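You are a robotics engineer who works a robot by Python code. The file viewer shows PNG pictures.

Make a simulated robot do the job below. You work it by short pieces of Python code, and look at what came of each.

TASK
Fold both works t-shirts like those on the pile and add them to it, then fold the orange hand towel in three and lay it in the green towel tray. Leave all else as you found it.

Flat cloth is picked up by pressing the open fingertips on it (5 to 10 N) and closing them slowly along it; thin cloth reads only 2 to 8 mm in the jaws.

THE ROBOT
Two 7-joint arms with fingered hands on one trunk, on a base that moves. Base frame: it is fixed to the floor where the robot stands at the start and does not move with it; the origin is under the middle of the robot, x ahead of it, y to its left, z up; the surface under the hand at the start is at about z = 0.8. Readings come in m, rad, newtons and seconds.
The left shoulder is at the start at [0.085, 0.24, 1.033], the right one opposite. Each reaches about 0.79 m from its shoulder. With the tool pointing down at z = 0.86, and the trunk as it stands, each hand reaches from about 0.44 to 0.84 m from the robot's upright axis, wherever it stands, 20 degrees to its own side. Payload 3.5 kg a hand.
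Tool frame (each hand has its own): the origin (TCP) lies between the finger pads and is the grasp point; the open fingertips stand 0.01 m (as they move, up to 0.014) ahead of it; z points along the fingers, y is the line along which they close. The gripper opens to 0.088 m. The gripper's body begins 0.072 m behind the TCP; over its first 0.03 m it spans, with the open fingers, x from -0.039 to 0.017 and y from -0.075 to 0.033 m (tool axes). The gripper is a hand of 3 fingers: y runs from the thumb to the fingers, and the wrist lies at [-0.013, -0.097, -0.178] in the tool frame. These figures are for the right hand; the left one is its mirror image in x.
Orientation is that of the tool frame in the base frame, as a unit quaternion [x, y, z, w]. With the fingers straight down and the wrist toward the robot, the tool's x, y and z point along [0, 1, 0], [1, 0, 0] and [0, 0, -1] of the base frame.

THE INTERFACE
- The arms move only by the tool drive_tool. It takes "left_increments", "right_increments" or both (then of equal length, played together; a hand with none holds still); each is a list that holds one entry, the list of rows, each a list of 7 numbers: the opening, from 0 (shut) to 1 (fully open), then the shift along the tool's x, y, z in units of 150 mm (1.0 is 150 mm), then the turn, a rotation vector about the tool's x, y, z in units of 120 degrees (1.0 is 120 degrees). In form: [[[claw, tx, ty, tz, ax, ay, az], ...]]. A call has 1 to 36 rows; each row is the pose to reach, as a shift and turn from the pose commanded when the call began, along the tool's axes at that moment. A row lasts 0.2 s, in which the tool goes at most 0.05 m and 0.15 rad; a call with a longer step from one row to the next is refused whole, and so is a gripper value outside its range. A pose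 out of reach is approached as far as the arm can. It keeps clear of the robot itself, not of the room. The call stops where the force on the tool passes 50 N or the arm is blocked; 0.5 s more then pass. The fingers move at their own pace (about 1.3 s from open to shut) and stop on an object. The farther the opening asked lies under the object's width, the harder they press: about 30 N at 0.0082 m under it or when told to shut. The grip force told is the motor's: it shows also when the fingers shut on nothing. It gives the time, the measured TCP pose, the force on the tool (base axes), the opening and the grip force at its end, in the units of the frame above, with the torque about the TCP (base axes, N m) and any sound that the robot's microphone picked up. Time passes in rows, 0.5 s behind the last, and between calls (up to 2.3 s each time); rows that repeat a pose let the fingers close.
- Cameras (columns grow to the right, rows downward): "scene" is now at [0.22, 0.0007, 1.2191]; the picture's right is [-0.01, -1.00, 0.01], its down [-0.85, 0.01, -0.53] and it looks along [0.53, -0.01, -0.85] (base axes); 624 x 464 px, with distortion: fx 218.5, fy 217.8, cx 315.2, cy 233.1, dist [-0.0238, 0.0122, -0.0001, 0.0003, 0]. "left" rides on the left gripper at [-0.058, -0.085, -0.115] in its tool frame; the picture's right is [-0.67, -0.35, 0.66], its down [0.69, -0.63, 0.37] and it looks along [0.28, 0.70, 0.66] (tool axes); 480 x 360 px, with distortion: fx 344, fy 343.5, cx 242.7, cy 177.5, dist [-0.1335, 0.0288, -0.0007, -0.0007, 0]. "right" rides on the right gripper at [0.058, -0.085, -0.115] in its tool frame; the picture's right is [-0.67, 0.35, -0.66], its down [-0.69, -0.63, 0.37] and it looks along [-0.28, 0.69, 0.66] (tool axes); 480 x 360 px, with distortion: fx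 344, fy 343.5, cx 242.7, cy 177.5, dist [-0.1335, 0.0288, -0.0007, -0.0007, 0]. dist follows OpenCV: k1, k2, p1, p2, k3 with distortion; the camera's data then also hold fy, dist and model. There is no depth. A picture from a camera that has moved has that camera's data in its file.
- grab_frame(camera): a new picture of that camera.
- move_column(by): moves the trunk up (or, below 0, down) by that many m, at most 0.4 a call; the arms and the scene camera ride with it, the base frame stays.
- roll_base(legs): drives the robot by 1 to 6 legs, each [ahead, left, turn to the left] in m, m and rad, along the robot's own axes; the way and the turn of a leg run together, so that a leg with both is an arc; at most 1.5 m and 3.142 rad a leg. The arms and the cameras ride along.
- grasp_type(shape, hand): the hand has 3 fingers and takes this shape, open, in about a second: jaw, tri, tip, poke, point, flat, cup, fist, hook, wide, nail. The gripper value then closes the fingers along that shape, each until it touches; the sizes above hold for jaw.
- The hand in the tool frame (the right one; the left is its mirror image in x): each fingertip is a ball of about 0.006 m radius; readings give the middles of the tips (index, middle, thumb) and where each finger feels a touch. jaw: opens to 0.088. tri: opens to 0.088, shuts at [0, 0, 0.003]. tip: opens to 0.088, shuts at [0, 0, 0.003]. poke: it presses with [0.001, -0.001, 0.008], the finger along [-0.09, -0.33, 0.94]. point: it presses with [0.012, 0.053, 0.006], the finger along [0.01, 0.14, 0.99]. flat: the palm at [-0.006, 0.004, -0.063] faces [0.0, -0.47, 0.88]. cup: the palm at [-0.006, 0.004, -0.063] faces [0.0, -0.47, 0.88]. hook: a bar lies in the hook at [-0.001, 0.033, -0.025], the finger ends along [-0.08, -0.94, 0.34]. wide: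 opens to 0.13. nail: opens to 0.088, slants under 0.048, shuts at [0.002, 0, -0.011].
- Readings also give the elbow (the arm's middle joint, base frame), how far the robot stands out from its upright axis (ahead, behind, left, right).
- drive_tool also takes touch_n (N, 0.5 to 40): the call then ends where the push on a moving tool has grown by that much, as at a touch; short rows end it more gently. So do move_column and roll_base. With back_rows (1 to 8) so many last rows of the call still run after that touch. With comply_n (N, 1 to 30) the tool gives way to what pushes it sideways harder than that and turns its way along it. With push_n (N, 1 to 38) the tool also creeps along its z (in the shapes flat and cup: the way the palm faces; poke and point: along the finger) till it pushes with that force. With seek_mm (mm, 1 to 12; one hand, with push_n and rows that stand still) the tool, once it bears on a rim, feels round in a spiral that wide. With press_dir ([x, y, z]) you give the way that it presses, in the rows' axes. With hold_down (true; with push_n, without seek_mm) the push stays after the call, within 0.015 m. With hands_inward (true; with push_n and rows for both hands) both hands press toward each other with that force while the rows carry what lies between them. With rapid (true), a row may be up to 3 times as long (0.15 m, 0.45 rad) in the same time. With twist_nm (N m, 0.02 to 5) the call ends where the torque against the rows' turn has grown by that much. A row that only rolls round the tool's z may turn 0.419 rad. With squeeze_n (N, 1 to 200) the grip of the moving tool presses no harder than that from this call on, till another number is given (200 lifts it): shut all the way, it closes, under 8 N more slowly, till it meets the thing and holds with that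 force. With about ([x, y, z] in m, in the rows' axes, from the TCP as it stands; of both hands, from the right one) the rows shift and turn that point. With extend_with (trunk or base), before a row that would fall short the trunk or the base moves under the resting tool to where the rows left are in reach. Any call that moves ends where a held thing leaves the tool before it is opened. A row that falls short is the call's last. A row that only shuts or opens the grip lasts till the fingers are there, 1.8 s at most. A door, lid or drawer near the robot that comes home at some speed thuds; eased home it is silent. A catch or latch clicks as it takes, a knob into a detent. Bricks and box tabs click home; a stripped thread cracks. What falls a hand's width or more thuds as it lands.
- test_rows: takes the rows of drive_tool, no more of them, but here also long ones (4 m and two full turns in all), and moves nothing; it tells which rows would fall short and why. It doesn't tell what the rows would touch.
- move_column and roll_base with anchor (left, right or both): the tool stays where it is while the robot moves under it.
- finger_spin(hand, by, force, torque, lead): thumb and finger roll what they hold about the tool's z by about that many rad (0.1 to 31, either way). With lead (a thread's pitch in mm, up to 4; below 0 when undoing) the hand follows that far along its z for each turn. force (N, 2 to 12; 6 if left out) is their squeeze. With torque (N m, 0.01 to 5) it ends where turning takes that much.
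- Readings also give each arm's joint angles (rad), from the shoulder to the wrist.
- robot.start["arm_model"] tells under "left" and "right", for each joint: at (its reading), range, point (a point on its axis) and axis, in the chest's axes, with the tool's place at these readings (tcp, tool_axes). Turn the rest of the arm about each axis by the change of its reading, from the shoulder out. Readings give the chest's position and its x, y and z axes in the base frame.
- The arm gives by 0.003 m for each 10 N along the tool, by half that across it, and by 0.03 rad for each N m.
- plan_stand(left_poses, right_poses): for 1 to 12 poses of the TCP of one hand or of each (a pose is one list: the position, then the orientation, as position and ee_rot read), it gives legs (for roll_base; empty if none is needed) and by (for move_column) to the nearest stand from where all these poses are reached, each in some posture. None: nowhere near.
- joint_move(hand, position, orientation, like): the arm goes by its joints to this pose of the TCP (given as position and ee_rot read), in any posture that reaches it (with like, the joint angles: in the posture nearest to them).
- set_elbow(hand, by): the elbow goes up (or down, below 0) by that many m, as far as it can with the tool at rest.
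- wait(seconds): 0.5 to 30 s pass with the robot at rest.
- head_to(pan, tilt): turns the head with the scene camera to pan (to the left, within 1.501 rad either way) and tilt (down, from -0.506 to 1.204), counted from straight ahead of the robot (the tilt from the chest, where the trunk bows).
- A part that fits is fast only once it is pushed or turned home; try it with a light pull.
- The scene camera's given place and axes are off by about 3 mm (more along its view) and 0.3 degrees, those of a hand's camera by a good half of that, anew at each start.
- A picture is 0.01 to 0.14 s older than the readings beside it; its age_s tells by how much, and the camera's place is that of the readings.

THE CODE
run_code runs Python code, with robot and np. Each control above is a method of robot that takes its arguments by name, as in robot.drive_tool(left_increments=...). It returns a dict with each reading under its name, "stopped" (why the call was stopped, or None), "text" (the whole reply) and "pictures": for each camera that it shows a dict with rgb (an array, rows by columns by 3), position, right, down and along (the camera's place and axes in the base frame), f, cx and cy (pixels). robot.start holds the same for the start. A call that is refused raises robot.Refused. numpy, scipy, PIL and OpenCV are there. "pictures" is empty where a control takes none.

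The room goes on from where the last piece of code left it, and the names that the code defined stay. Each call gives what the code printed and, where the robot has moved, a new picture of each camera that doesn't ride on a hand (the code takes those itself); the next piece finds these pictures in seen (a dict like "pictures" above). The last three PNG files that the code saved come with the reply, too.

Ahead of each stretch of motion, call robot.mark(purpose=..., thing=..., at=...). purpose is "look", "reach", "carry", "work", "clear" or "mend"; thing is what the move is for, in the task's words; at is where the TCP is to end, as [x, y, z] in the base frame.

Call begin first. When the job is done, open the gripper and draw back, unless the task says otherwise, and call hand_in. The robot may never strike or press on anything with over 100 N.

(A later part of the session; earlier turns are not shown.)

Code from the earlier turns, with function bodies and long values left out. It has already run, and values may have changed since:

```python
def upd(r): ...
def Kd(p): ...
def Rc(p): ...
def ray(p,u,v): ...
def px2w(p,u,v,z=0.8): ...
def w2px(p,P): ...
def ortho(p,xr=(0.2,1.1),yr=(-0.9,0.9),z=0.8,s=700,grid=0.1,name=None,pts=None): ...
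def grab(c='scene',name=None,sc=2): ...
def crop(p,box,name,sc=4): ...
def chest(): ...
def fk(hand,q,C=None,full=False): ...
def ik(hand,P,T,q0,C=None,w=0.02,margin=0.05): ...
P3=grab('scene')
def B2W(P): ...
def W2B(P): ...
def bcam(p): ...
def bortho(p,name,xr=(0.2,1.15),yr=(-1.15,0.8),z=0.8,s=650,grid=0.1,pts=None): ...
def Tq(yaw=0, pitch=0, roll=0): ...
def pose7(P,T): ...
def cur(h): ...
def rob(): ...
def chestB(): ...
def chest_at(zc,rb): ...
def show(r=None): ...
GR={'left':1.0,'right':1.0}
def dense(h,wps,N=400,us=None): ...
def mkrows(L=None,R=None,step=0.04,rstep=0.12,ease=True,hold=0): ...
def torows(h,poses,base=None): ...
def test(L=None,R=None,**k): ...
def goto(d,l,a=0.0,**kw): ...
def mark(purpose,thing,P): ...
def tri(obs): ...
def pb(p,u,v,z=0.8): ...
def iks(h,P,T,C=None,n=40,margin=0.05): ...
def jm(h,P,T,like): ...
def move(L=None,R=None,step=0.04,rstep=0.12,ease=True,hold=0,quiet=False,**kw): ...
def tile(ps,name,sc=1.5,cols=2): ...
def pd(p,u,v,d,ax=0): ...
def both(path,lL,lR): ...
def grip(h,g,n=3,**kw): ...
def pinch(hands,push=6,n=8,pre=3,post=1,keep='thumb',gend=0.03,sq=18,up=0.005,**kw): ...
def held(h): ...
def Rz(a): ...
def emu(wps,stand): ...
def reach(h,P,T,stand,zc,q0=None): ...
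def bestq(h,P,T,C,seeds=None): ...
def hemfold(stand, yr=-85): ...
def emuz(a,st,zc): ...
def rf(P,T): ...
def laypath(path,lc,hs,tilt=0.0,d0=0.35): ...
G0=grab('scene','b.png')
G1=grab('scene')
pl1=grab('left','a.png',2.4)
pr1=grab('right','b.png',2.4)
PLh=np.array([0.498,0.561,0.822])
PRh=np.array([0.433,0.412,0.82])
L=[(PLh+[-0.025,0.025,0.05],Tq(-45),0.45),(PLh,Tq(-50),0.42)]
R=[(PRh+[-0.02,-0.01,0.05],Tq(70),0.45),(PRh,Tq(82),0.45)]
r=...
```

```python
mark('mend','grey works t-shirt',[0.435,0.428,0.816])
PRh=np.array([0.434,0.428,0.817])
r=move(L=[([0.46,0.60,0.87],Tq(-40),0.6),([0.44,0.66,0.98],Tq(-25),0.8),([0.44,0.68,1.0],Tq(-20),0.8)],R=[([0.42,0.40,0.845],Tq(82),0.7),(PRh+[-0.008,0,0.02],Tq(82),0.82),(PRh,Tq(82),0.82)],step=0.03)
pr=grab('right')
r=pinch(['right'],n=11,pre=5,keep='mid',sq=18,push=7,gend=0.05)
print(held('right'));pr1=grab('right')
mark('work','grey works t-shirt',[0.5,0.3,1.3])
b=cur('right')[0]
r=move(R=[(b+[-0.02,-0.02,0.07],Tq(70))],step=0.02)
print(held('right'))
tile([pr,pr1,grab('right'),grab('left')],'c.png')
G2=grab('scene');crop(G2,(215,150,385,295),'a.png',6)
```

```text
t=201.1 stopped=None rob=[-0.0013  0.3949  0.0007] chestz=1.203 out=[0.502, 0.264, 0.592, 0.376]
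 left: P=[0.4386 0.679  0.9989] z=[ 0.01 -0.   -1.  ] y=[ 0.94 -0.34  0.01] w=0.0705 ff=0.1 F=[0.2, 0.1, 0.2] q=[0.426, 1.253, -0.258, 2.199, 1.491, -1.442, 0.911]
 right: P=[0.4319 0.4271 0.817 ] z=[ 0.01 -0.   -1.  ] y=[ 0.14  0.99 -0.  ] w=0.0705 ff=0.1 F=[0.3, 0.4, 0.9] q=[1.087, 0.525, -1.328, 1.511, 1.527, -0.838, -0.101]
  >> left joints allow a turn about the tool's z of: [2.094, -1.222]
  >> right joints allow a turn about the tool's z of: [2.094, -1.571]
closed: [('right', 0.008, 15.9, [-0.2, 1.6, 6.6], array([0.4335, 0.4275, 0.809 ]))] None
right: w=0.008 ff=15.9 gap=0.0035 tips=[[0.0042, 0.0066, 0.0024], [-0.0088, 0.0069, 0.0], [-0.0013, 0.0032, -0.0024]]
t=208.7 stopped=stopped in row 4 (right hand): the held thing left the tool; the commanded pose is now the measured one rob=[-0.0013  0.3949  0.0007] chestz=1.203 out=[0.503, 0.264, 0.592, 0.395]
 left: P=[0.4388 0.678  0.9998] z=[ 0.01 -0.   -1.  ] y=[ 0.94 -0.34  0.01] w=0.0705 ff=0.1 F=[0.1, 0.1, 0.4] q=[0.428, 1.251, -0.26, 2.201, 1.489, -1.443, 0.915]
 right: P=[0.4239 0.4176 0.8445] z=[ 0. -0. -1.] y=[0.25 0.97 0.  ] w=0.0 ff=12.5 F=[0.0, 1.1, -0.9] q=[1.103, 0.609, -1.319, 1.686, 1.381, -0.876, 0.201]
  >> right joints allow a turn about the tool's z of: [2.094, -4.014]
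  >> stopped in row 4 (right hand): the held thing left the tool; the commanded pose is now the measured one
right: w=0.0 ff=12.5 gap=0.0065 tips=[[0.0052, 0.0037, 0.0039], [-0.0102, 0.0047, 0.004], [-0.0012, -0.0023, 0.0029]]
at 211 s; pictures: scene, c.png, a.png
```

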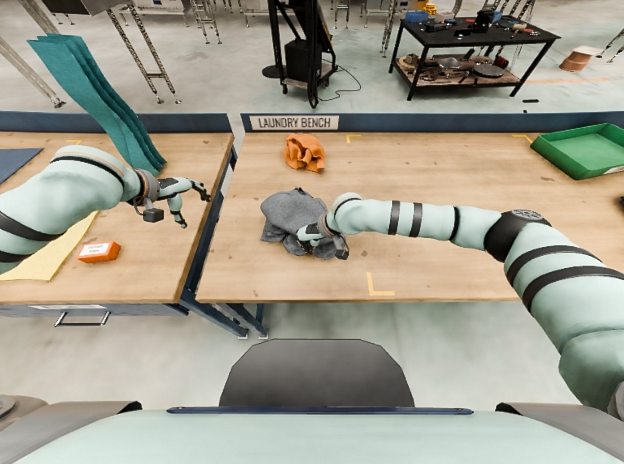

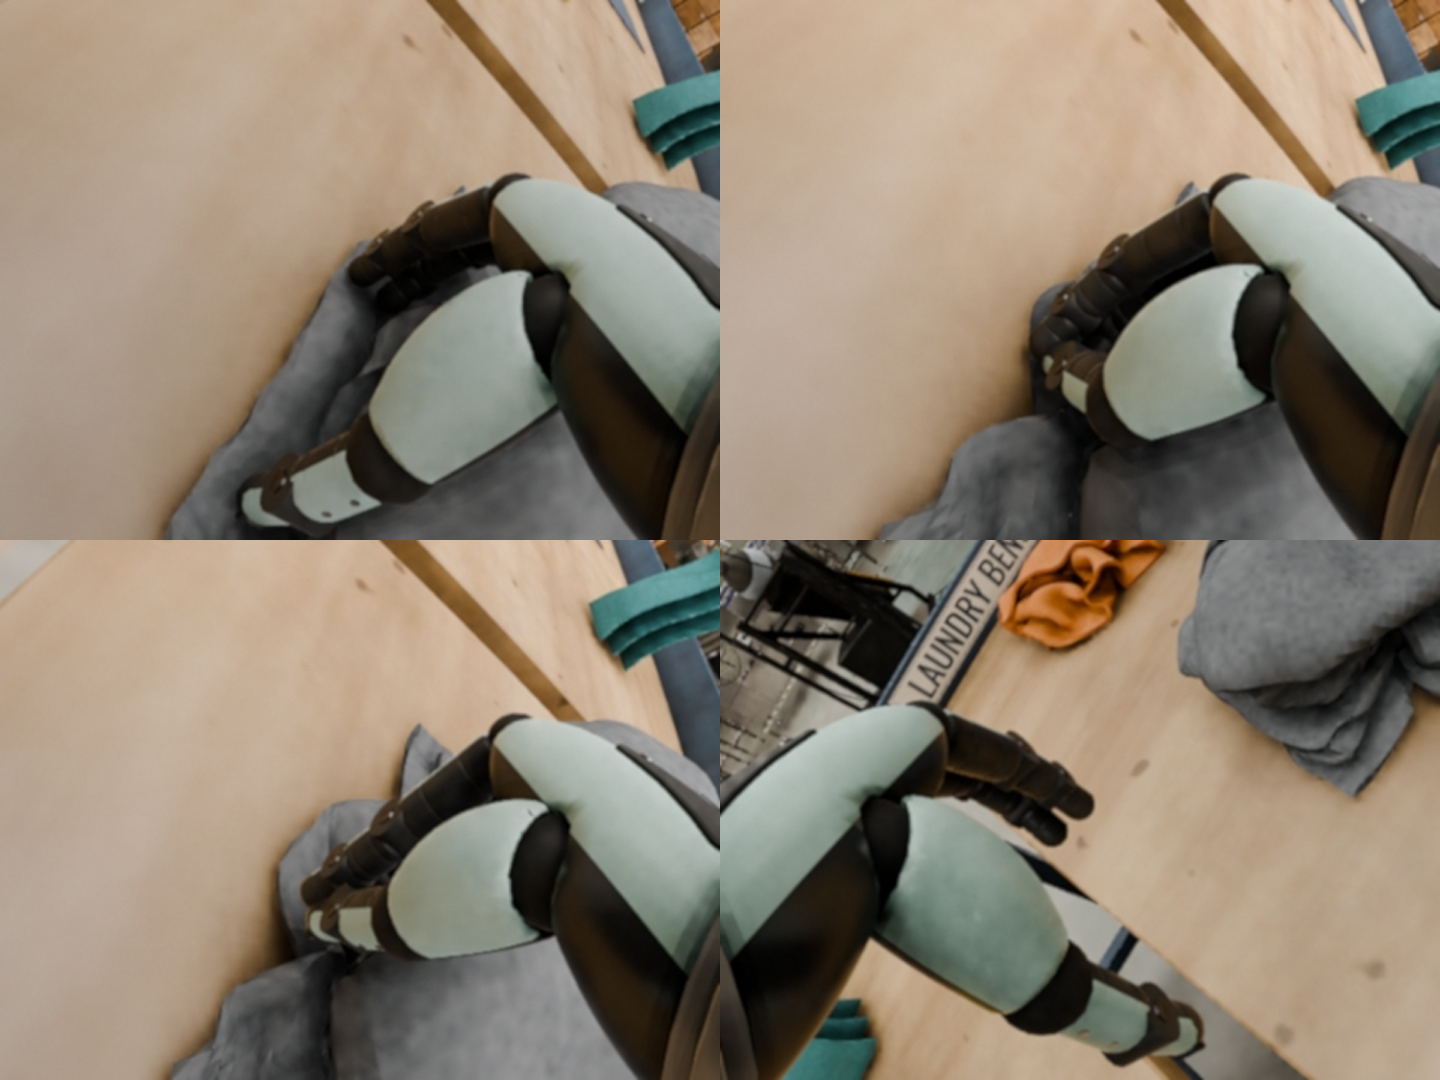

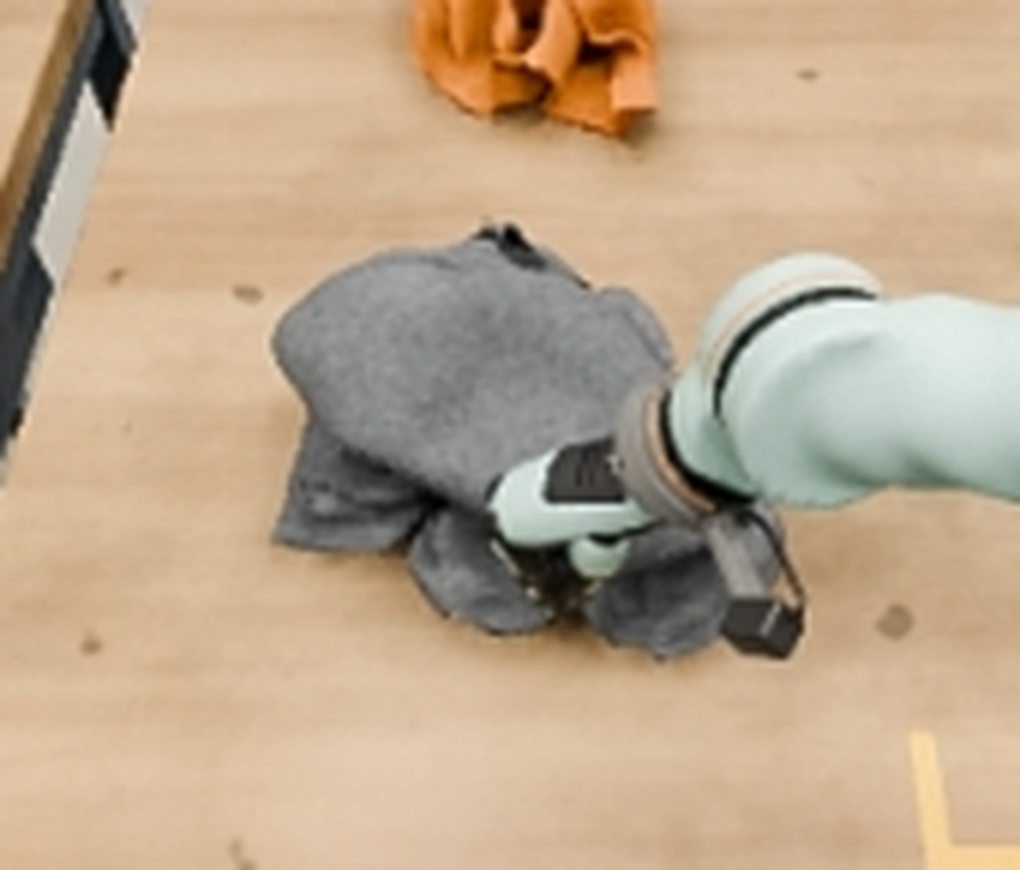

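```python
mark('mend','grey works t-shirt',[0.42,0.25,0.96])
r=move(L=[([0.44,0.62,0.96],Tq(-10),0.7),([0.455,0.57,0.925],Tq(-5),0.62)],R=[([0.41,0.38,0.90],Tq(60),0.6),([0.43,0.30,0.97],Tq(35),0.8)],step=0.035)
G2=grab('scene');pl1=grab('left','a.png',2.4);pr1=grab('right','b.png',2.4)
print(tri([(P3,119,240),(G0,256,205)]))
bortho(pl1,'c.png',xr=(0.40,0.64),yr=(0.38,0.66),s=3000,z=0.805,grid=0.02);
```

```text
t=213.7 stopped=None rob=[-0.0013  0.3949  0.0007] chestz=1.202 out=[0.515, 0.264, 0.509, 0.499]
 left: P=[0.4523 0.5697 0.9255] z=[ 0. -0. -1.] y=[ 1.   -0.09  0.  ] w=0.0552 ff=0.1 F=[0.4, 0.6, -0.1] q=[0.63, 0.85, -0.665, 2.161, 1.077, -1.791, 1.52]
 right: P=[0.4287 0.2984 0.9703] z=[-0.  0. -1.] y=[0.82 0.57 0.  ] w=0.0708 ff=0.0 F=[-0.9, -0.2, 0.3] q=[1.131, 1.028, -1.121, 2.204, 1.243, -1.318, 1.262]
  >> left joints allow a turn about the tool's z of: [5.236, -0.698]
  >> right joints allow a turn about the tool's z of: [1.047, -2.443]
(array([0.5145, 0.5591, 0.9287]), [1.0, 1.1])
at 214 s; pictures: scene, a.png, b.png, c.png
```

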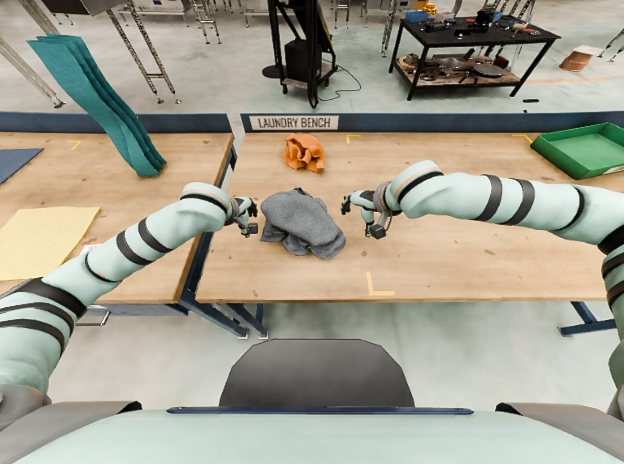

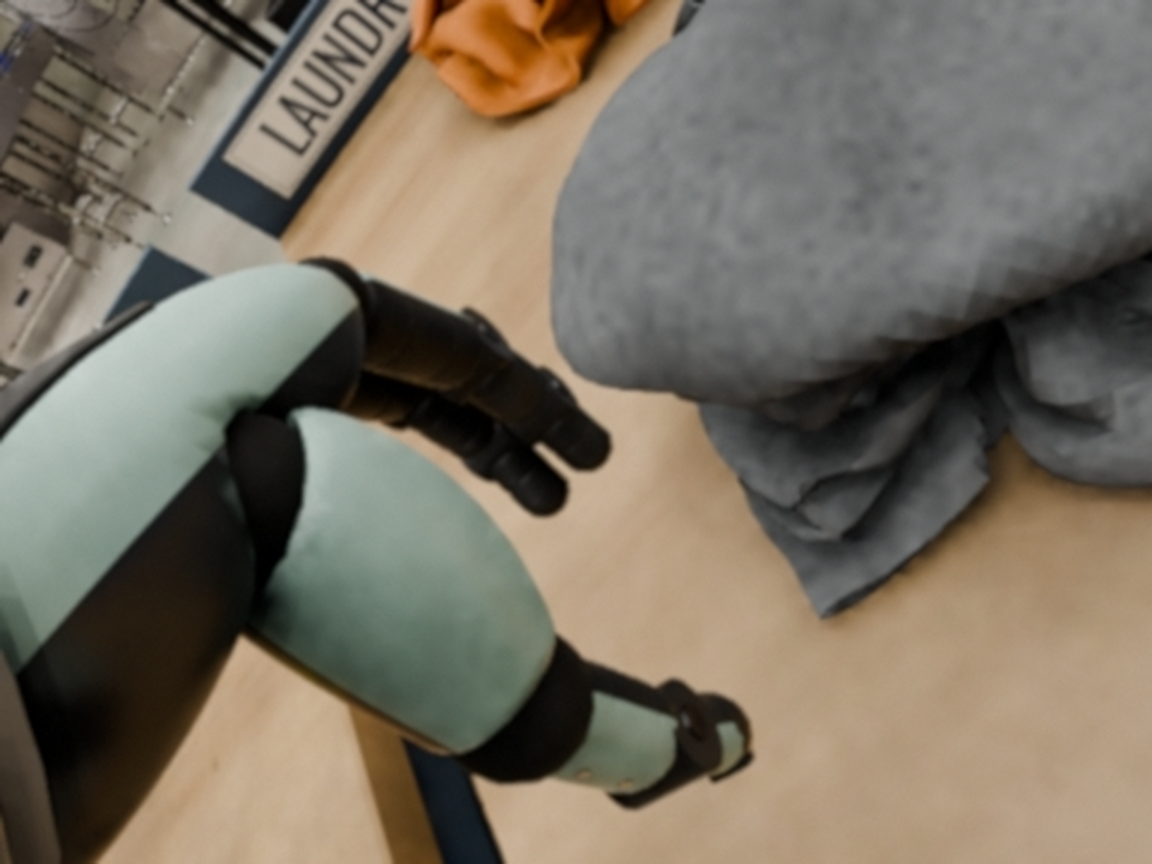

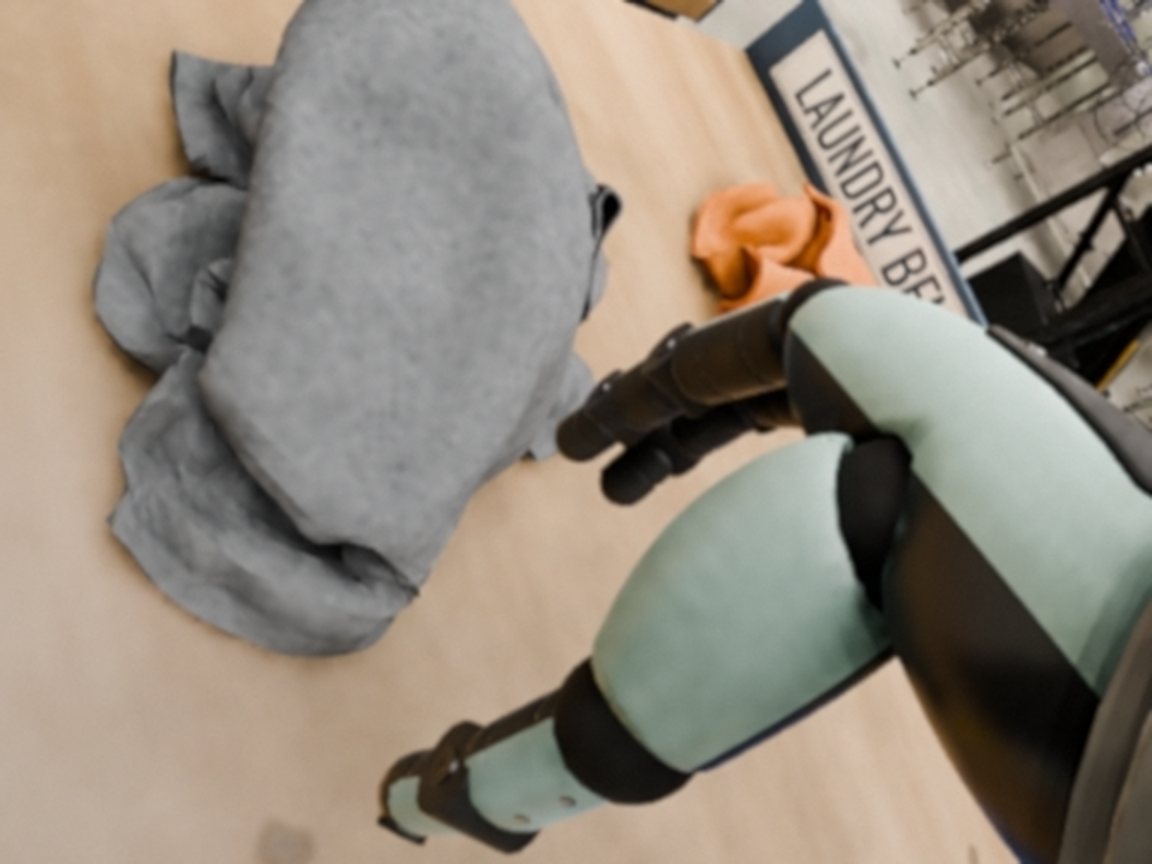

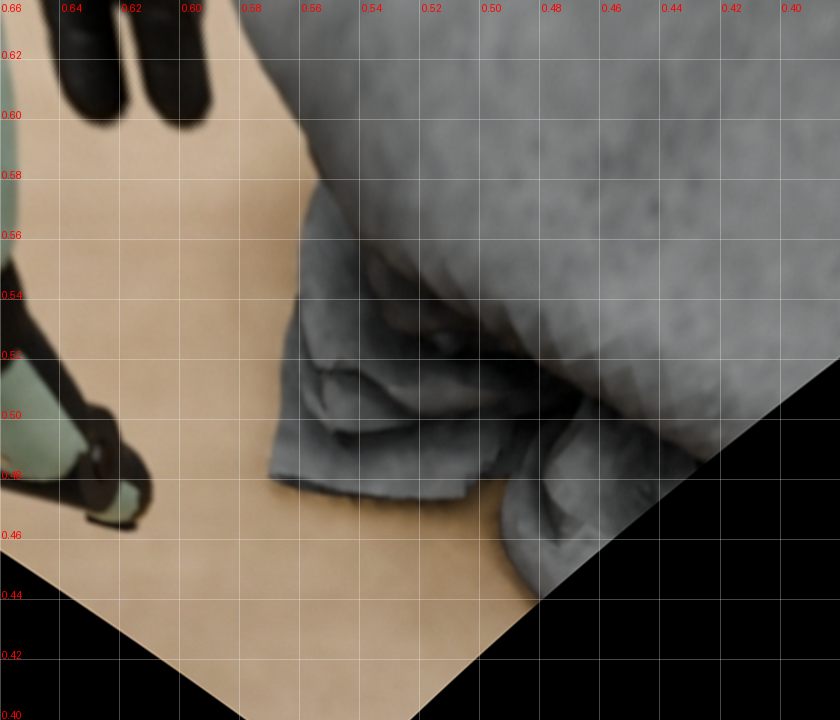

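```python
print(tri([(pl1,555/2.4,280/2.4),(G2,260,206)]))
mark('reach','grey works t-shirt',[0.52,0.51,0.865])
r=move(L=[([0.49,0.54,0.975],Tq(-12),1.0),([0.522,0.512,0.955],Tq(-15),1.0),([0.522,0.510,0.865],Tq(-15),1.0)],step=0.03)
pl=grab('left')
r=upd(robot.drive_tool(left_increments=[[[g,0,0,0,0,0,0] for g in np.linspace(0.88,0.0,9)]+[[0,0,0,0,0,0,0]]],squeeze_n=22));GR['left']=0.0
print(held('left'));pl2=grab('left')
mark('work','grey works t-shirt',[0.55,0.5,1.35])
r=move(L=[([0.53,0.51,1.08],Tq(-15,15))],step=0.035)
print(held('left'))
G3=grab('scene','a.png');tile([pl,pl2,grab('left'),grab('right')],'c.png')
```

```text
(array([0.4886, 0.5367, 0.9567]), [6.5, 1.1])
t=216.2 stopped=None rob=[-0.0013  0.3949  0.0007] chestz=1.202 out=[0.591, 0.264, 0.446, 0.5]
 left: P=[0.5235 0.5108 0.8642] z=[ 0.    0.01 -1.  ] y=[ 0.97 -0.26 -0.  ] w=0.0877 ff=0.1 F=[0.8, 0.3, 1.1] q=[0.74, 0.625, -0.773, 1.735, 0.902, -1.456, 1.147]
 right: P=[0.4286 0.2982 0.9703] z=[-0.  0. -1.] y=[0.82 0.57 0.  ] w=0.0708 ff=0.1 F=[-0.3, 0.0, 0.2] q=[1.129, 1.028, -1.121, 2.206, 1.241, -1.319, 1.262]
  >> left joints allow a turn about the tool's z of: [2.269, -1.92]
left: w=0.0137 ff=3.7 gap=0.0331 tips=[[-0.0047, 0.0148, 0.0044], [0.0097, 0.0091, 0.0042], [0.0014, -0.0211, 0.0031]]
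t=221.5 stopped=None rob=[-0.0013  0.3949  0.0007] chestz=1.202 out=[0.566, 0.264, 0.467, 0.5]
 left: P=[0.5303 0.5109 1.0811] z=[ 0.25 -0.07 -0.97] y=[ 0.93 -0.25  0.26] w=0.0061 ff=22.1 F=[-0.9, -0.2, -0.6] q=[0.969, 0.761, -0.557, 2.056, 1.185, -1.794, 1.358]
 right: P=[0.4288 0.2982 0.9702] z=[-0.  0. -1.] y=[0.82 0.57 0.  ] w=0.0708 ff=0.0 F=[0.4, 0.1, -0.1] q=[1.131, 1.028, -1.121, 2.206, 1.241, -1.319, 1.262]
  >> left joints allow a turn about the tool's z of: [2.618, -0.698]
left: w=0.0061 ff=22.1 gap=0.0244 tips=[[-0.0043, 0.0083, 0.0046], [0.0051, 0.0069, 0.0053], [-0.0019, -0.0168, 0.0022]]
at 223 s; pictures: scene, a.png, c.png
```

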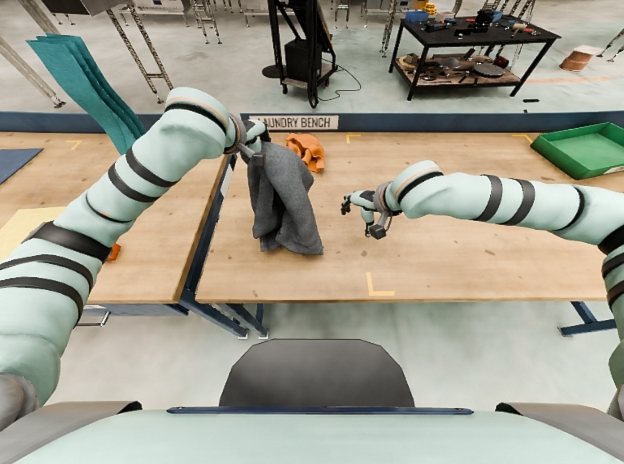

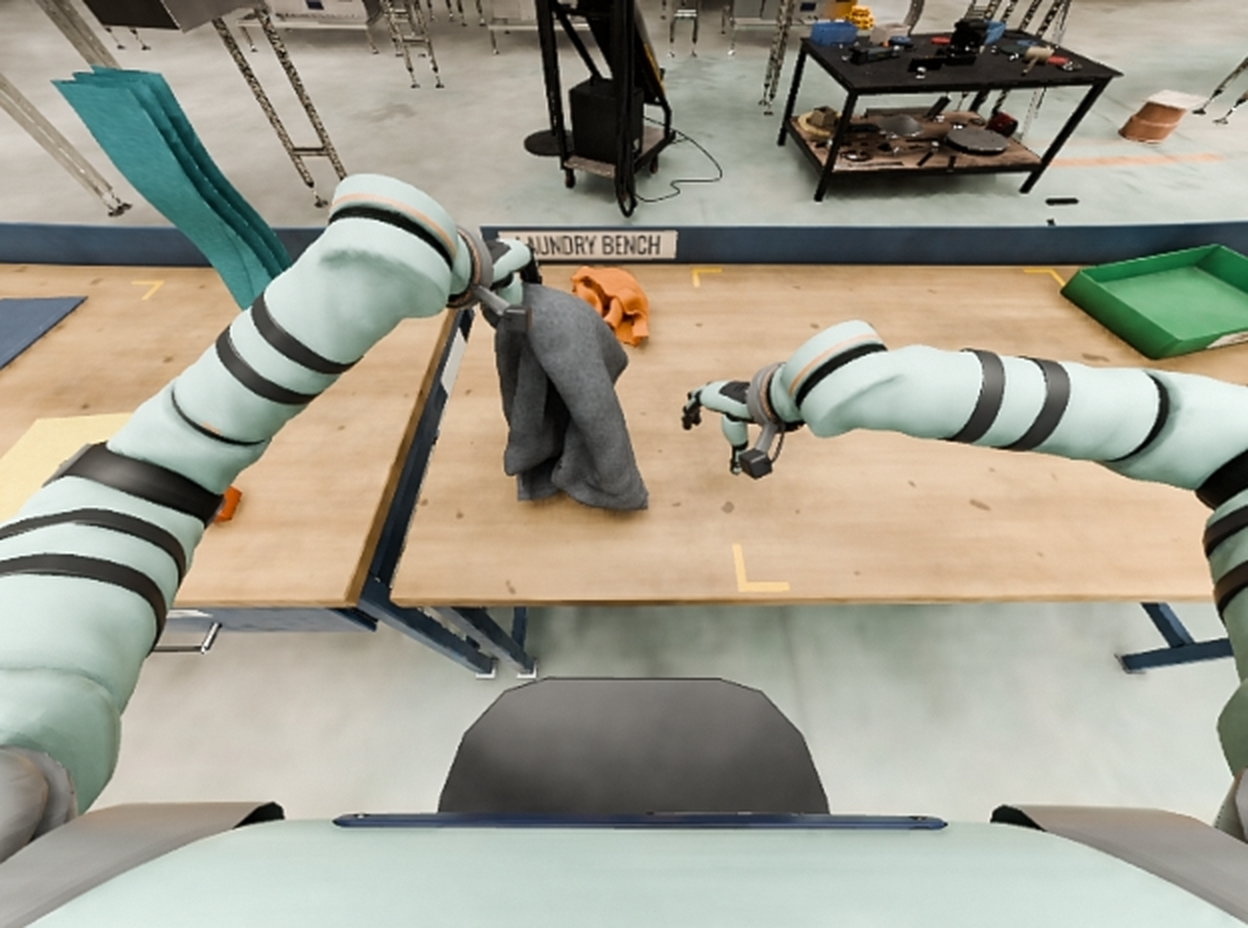

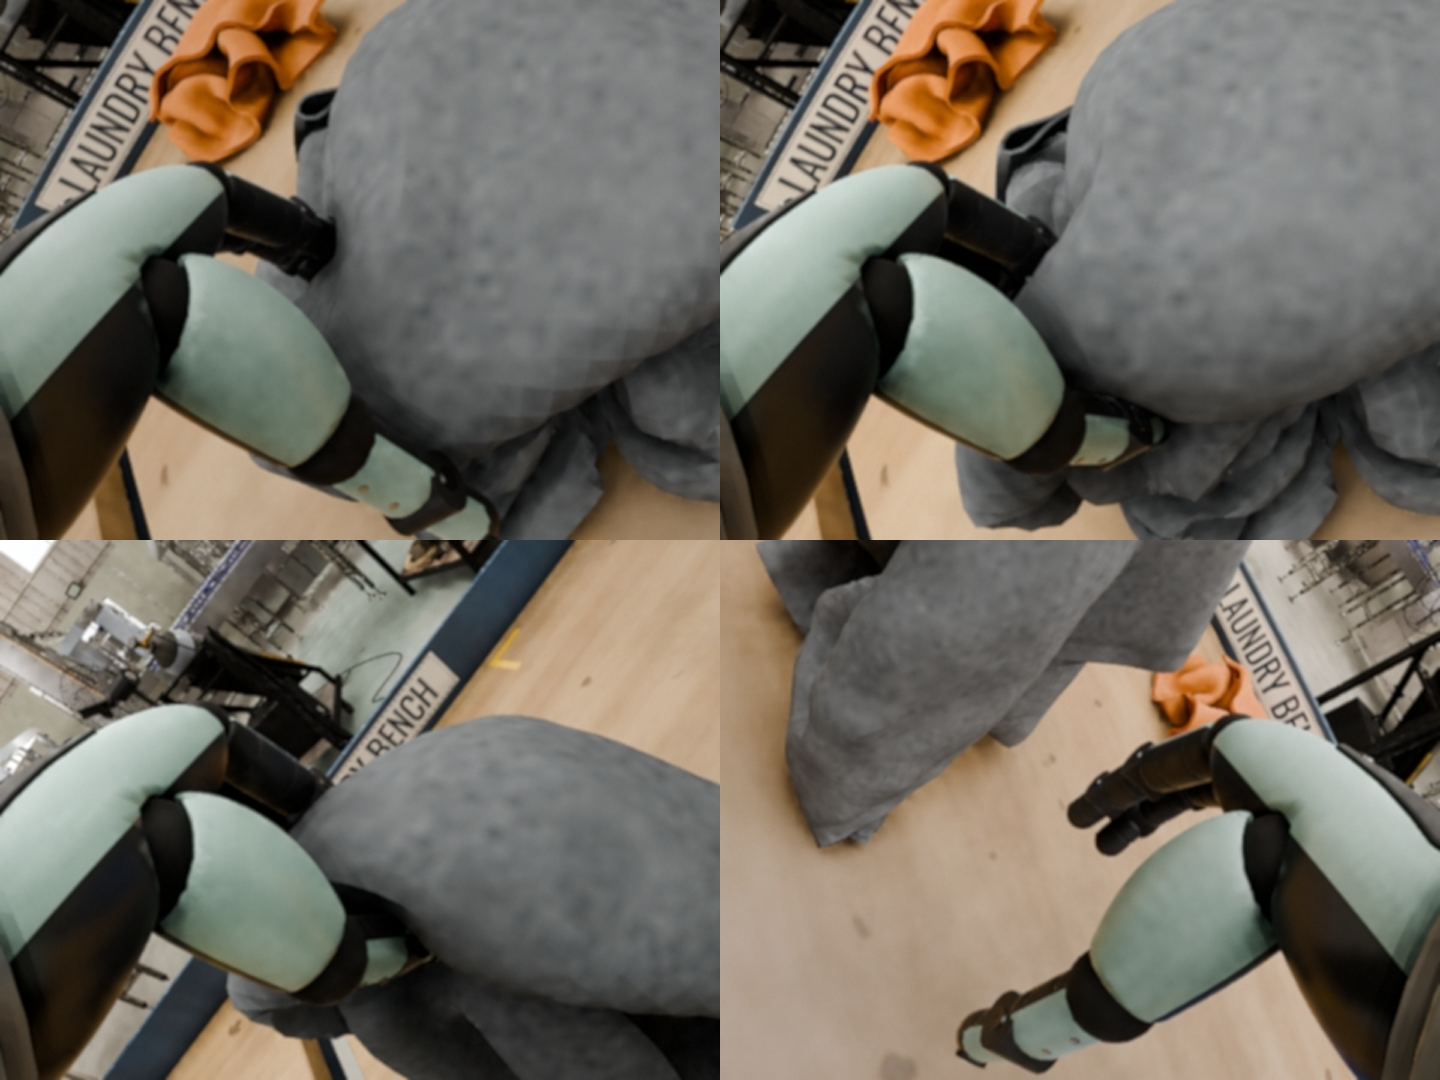

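```python
mark('work','grey works t-shirt',[0.58,-0.1,1.40])
r=move(L=[([0.58,0.47,1.24],Tq(-20,50))],R=[([0.42,0.17,0.93],Tq(45,20),0.8)],step=0.035)
r=upd(robot.move_column(by=0.14))
r=goto(0.0,-0.15,0.0);show(r)
print(held('left'))
G3=grab('scene','a.png');pr1=grab('right','b.png')
```

```text
t=225.7 stopped=None rob=[-0.0013  0.3949  0.0007] chestz=1.203 out=[0.599, 0.264, 0.441, 0.596]
 left: P=[0.578  0.4711 1.2396] z=[ 0.72 -0.26 -0.65] y=[ 0.61 -0.22  0.76] w=0.0019 ff=21.5 F=[0.0, 0.2, -2.4] q=[1.063, 0.682, -0.456, 2.03, 0.679, -1.337, 1.155]
 right: P=[0.4179 0.1697 0.9323] z=[ 0.25  0.24 -0.94] y=[0.66 0.66 0.35] w=0.0709 ff=0.1 F=[-0.6, 0.0, -0.5] q=[0.639, 1.494, -1.023, 2.18, 0.834, -0.244, 0.583]
  >> left joints allow a turn about the tool's z of: [4.887, -1.571]
  >> right joints allow a turn about the tool's z of: [2.094, 0.0]
t=231.3 stopped=None rob=[-0.0049 -0.1517 -0.0033] chestz=1.346 out=[0.601, 0.264, 0.384, 0.595]
 left: P=[ 0.5802 -0.0789  1.3793] z=[ 0.72 -0.26 -0.64] y=[ 0.6  -0.22  0.76] w=0.0 ff=22.0 F=[0.1, 0.2, -1.6] q=[0.923, 0.454, -0.3, 1.923, 0.641, -1.309, 0.881]
 right: P=[ 0.4186 -0.3782  1.0699] z=[ 0.25  0.24 -0.94] y=[0.66 0.66 0.35] w=0.0709 ff=0.0 F=[-0.7, 0.1, 0.5] q=[0.7, 1.426, -1.141, 2.093, 0.953, -0.236, 0.471]
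left: w=0.0 ff=22.0 gap=0.0215 tips=[[-0.0049, 0.0047, 0.004], [0.0096, 0.0032, 0.005], [0.0023, -0.0175, 0.0038]]
at 233 s; pictures: scene, a.png, b.png
```

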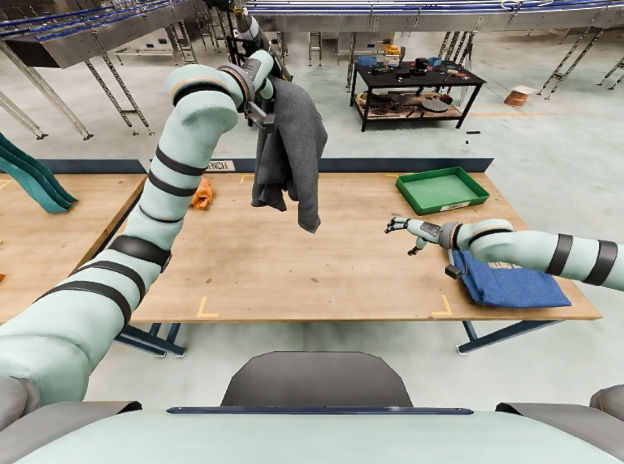

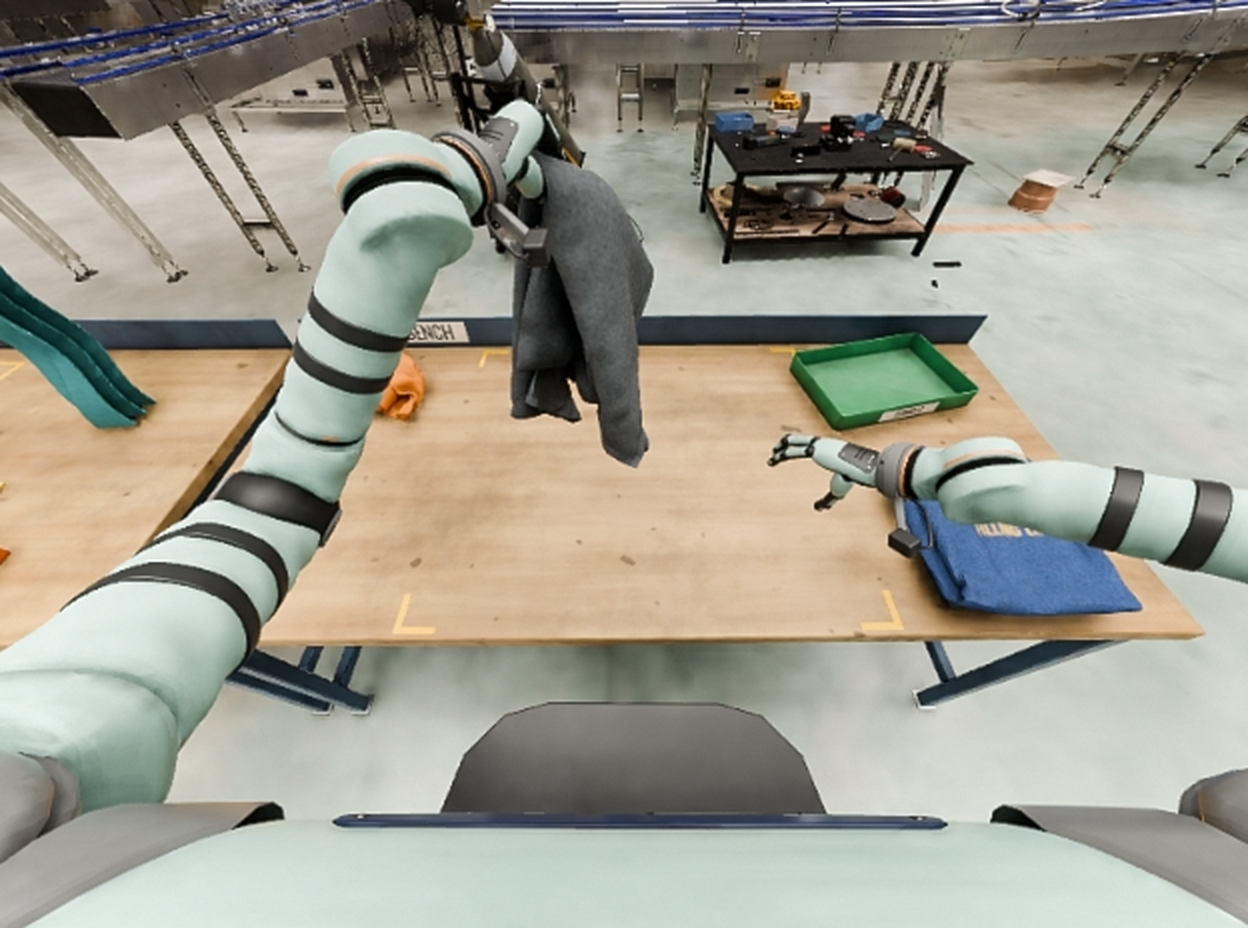

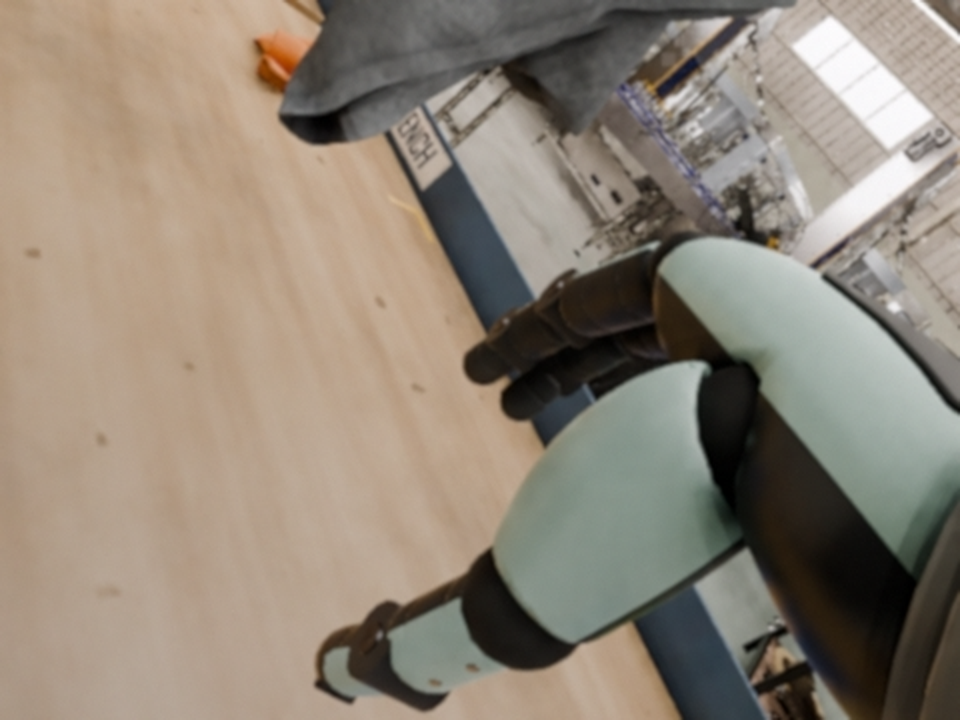

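```python
print(tri([(G3,318,232),(pr1,141,60)]))
print(tri([(G3,324,222),(pr1,160,70)]))
print(tri([(G3,326,137),(pr1,396,2)]))
print(tri([(G3,289,209),(pr1,287,65)]))
crop(G3,(235,70,345,245),'a.png',6);crop(pr1,(120,0,420,110),'b.png',4.5)
pl=grab('left','c.png')
```

```text
(array([ 0.4809, -0.1626,  1.025 ]), [0.9, 2.9])
(array([ 0.4997, -0.1787,  1.0376]), [3.6, 12.2])
(array([ 0.6394, -0.1848,  1.2457]), [0.3, 0.8])
(array([ 0.594 , -0.1168,  1.0813]), [20.5, 54.7])
at 235 s; pictures: a.png, b.png, c.png
```

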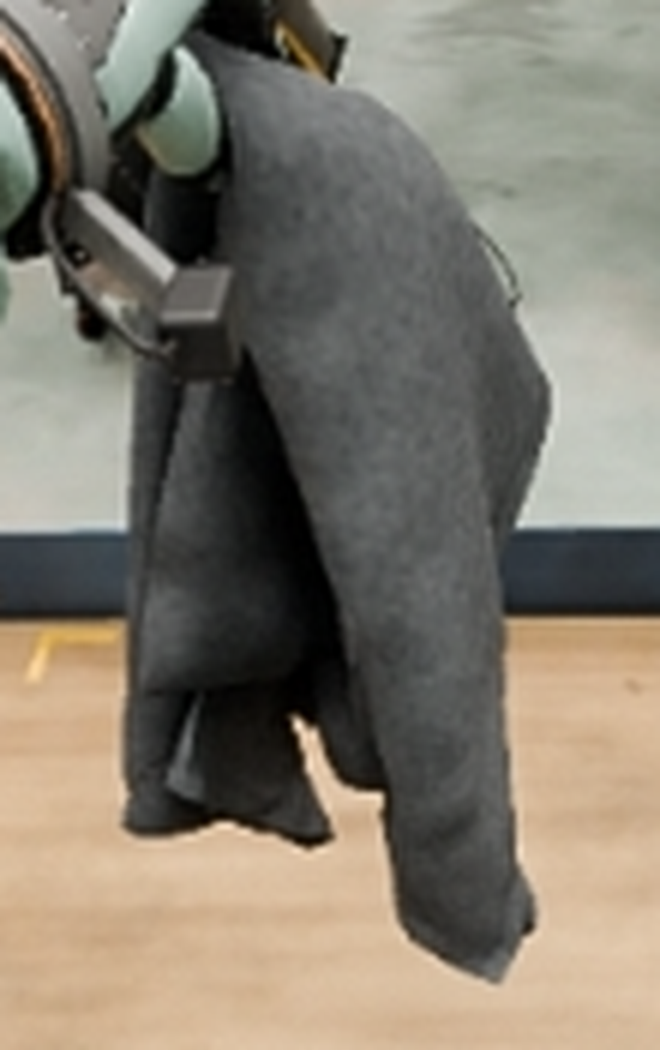

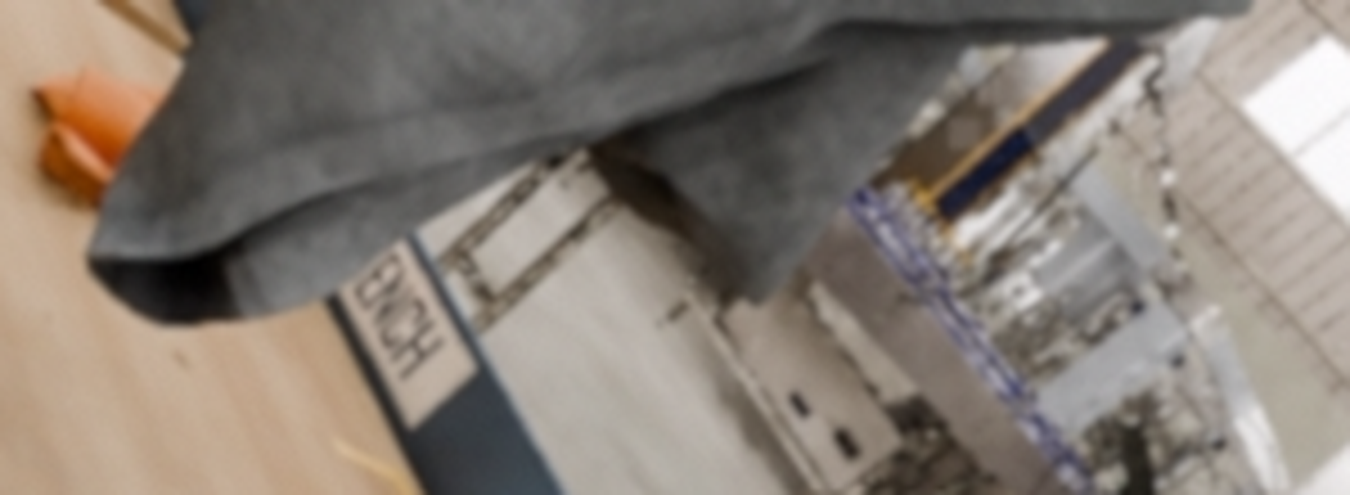

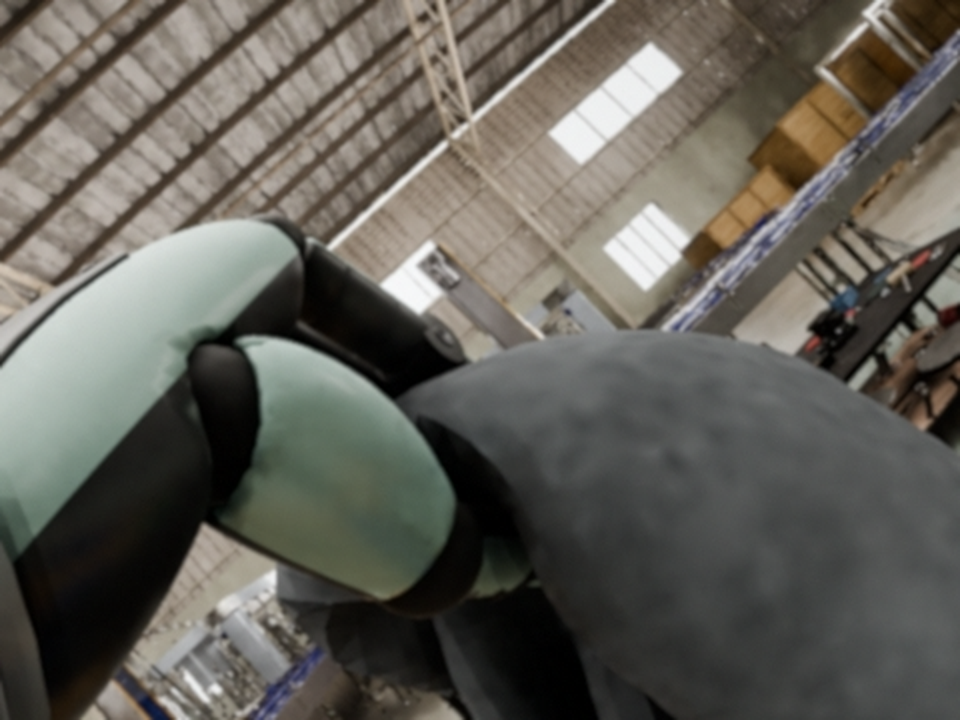

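```python
def Tv(z,y):
    z=np.array(z,float);z/=np.linalg.norm(z);y=np.array(y,float);y-=z*(y@z);y/=np.linalg.norm(y);return np.stack([np.cross(y,z),y,z],1)
TA=Tv([0.35,0.88,-0.3],[0.93,-0.36,0]);PA=np.array([0.495,-0.152,1.058])
R=[(PA-0.10*TA[:,2],TA,1.0)]
r=test(R=R+[(PA,TA,1.0)])
if 'every row' in r['text']:
    mark('reach','grey works t-shirt hem corner',PA)
    r=move(R=R,step=0.035)
    G4=grab('scene');pr2=grab('right','b.png');crop(G4,(235,130,405,275),'a.png',6)
    print(w2px(pr2,B2W([[0.481,-0.163,1.025],PA]))*2)
```

```text
18 rows: every row is in reach
right fingertips at the last pose, as now bent (base frame): [[0.547, -0.112, 1.062], [0.546, -0.116, 1.048], [0.466, -0.092, 1.057]]
t=239.1 stopped=None rob=[-0.0048 -0.1484 -0.0023] chestz=1.346 out=[0.601, 0.264, 0.387, 0.403]
 left: P=[ 0.5783 -0.0743  1.38  ] z=[ 0.72 -0.26 -0.64] y=[ 0.61 -0.22  0.76] w=0.0 ff=22.3 F=[1.4, 0.3, -0.8] q=[0.929, 0.447, -0.304, 1.918, 0.637, -1.312, 0.883]
 right: P=[ 0.4582 -0.2375  1.0899] z=[ 0.35  0.88 -0.31] y=[ 0.93 -0.37  0.01] w=0.0852 ff=0.1 F=[0.5, 1.1, -0.8] q=[0.063, 0.356, -0.349, 2.004, 0.595, -0.675, 1.503]
  >> right joints allow a turn about the tool's z of: [1.396, -5.411]
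[[344.8913 635.518 ]
 [269.6133 548.9749]]
at 239 s; pictures: scene, b.png, a.png
```

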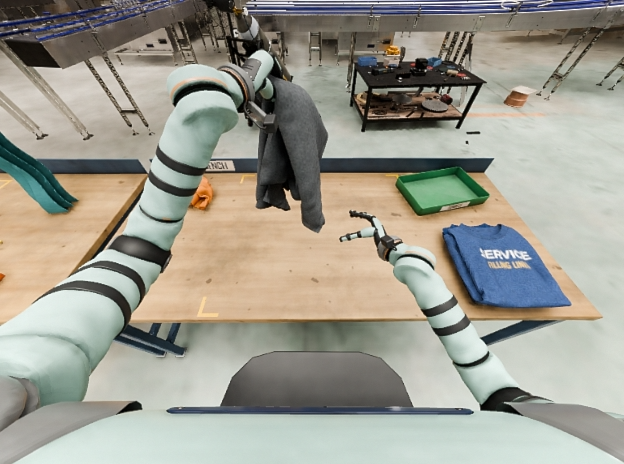

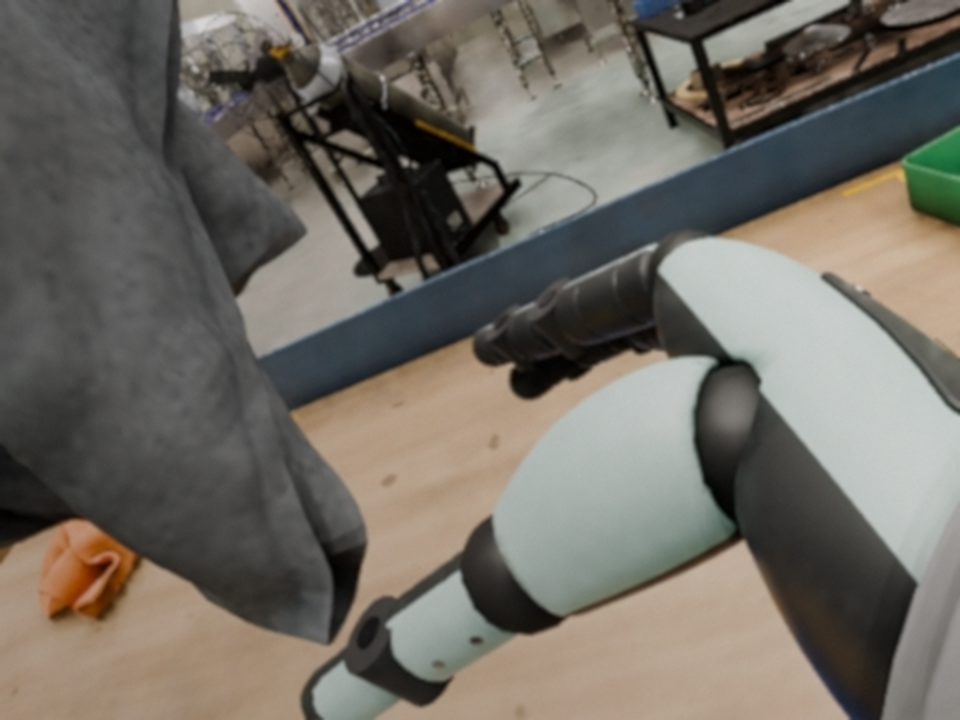

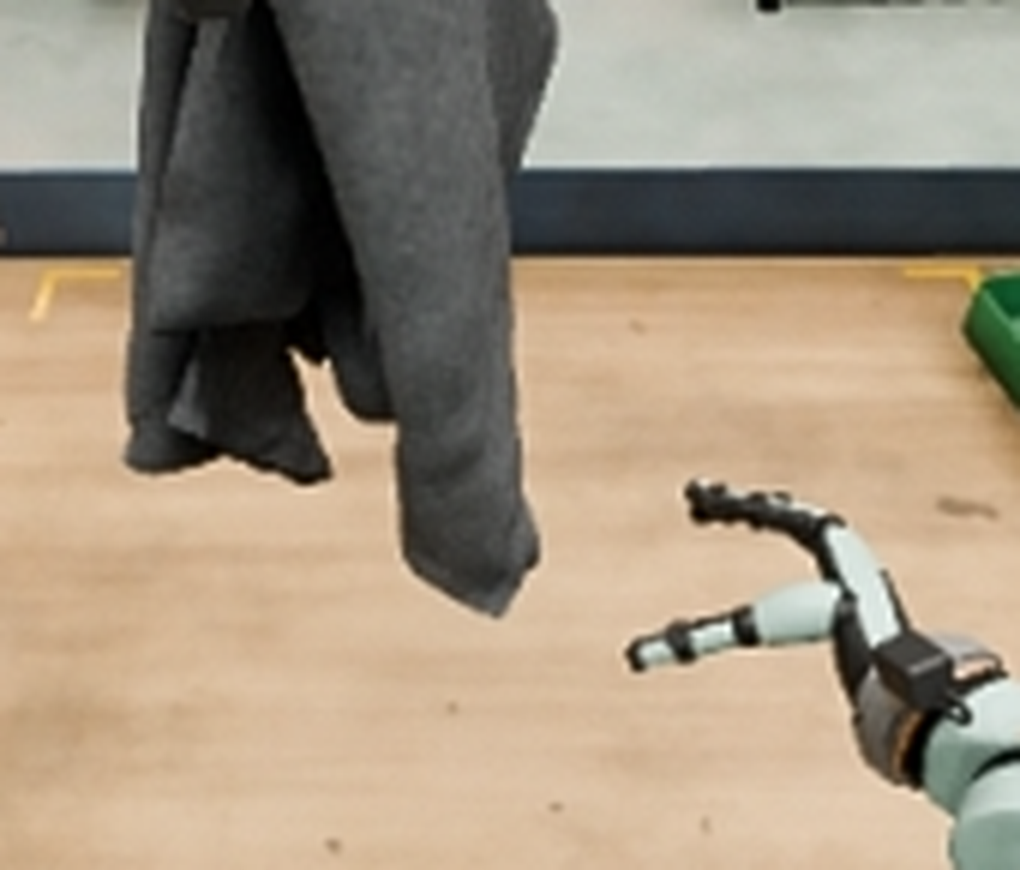

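```python
c1,e1=tri([(G4,235+498/6,130+615/6),(pr2,165,321)]);c2,e2=tri([(G4,235+538/6,130+555/6),(pr2,182,272)]);c3,e3=tri([(G4,235+403/6,130+555/6),(pr2,97,293)])
print(c1,e1,c2,e2,c3,e3)
PA=np.array([c1[0]+0.016,c1[1]+0.012,c1[2]+0.027]);print(PA)
mark('reach','grey works t-shirt hem corner',PA)
r=move(R=[(PA,TA,1.0)],step=0.03)
pr=grab('right')
def shut(h,sq=18,n=8,hold=3):
    hs=[h] if isinstance(h,str) else h
    r=upd(robot.drive_tool(**{x+'_increments':[[[float(g),0,0,0,0,0,0] for g in np.linspace(GR[x],0.0,n+1)[1:]]+[[0,0,0,0,0,0,0]]*hold] for x in hs},squeeze_n=sq))
    for x in hs: GR[x]=0.0;print(held(x),r['stopped'])
    return r
r=shut('right',16)
G4=grab('scene');tile([pr,grab('right')],'b.png');crop(G4,(235,130,405,275),'a.png',6)
```

```text
[ 0.4777 -0.1605  1.0292] [0.3, 1.6] [ 0.5001 -0.1803  1.047 ] [0.9, 4.4] [ 0.4982 -0.1127  1.0517] [0.4, 1.9]
[ 0.4937 -0.1485  1.0562]
t=241.2 stopped=None rob=[-0.0048 -0.1484 -0.0023] chestz=1.345 out=[0.601, 0.264, 0.388, 0.325]
 left: P=[ 0.5787 -0.074   1.3799] z=[ 0.72 -0.26 -0.64] y=[ 0.61 -0.22  0.76] w=0.0 ff=22.2 F=[0.1, -1.7, -1.3] q=[0.929, 0.447, -0.304, 1.92, 0.637, -1.314, 0.883]
 right: P=[ 0.4955 -0.1505  1.0553] z=[ 0.35  0.89 -0.3 ] y=[ 0.93 -0.37  0.  ] w=0.0852 ff=0.0 F=[-0.3, 0.2, 0.3] q=[0.187, 0.126, -0.447, 1.723, 0.339, -0.567, 1.531]
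  >> right joints allow a turn about the tool's z of: [0.524, -5.236]
right: w=0.0097 ff=16.2 gap=0.0098 tips=[[0.0052, 0.0096, 0.0034], [-0.0089, 0.0087, 0.002], [0.0016, -0.0007, -0.0013]] None
at 248 s; pictures: scene, b.png, a.png
```

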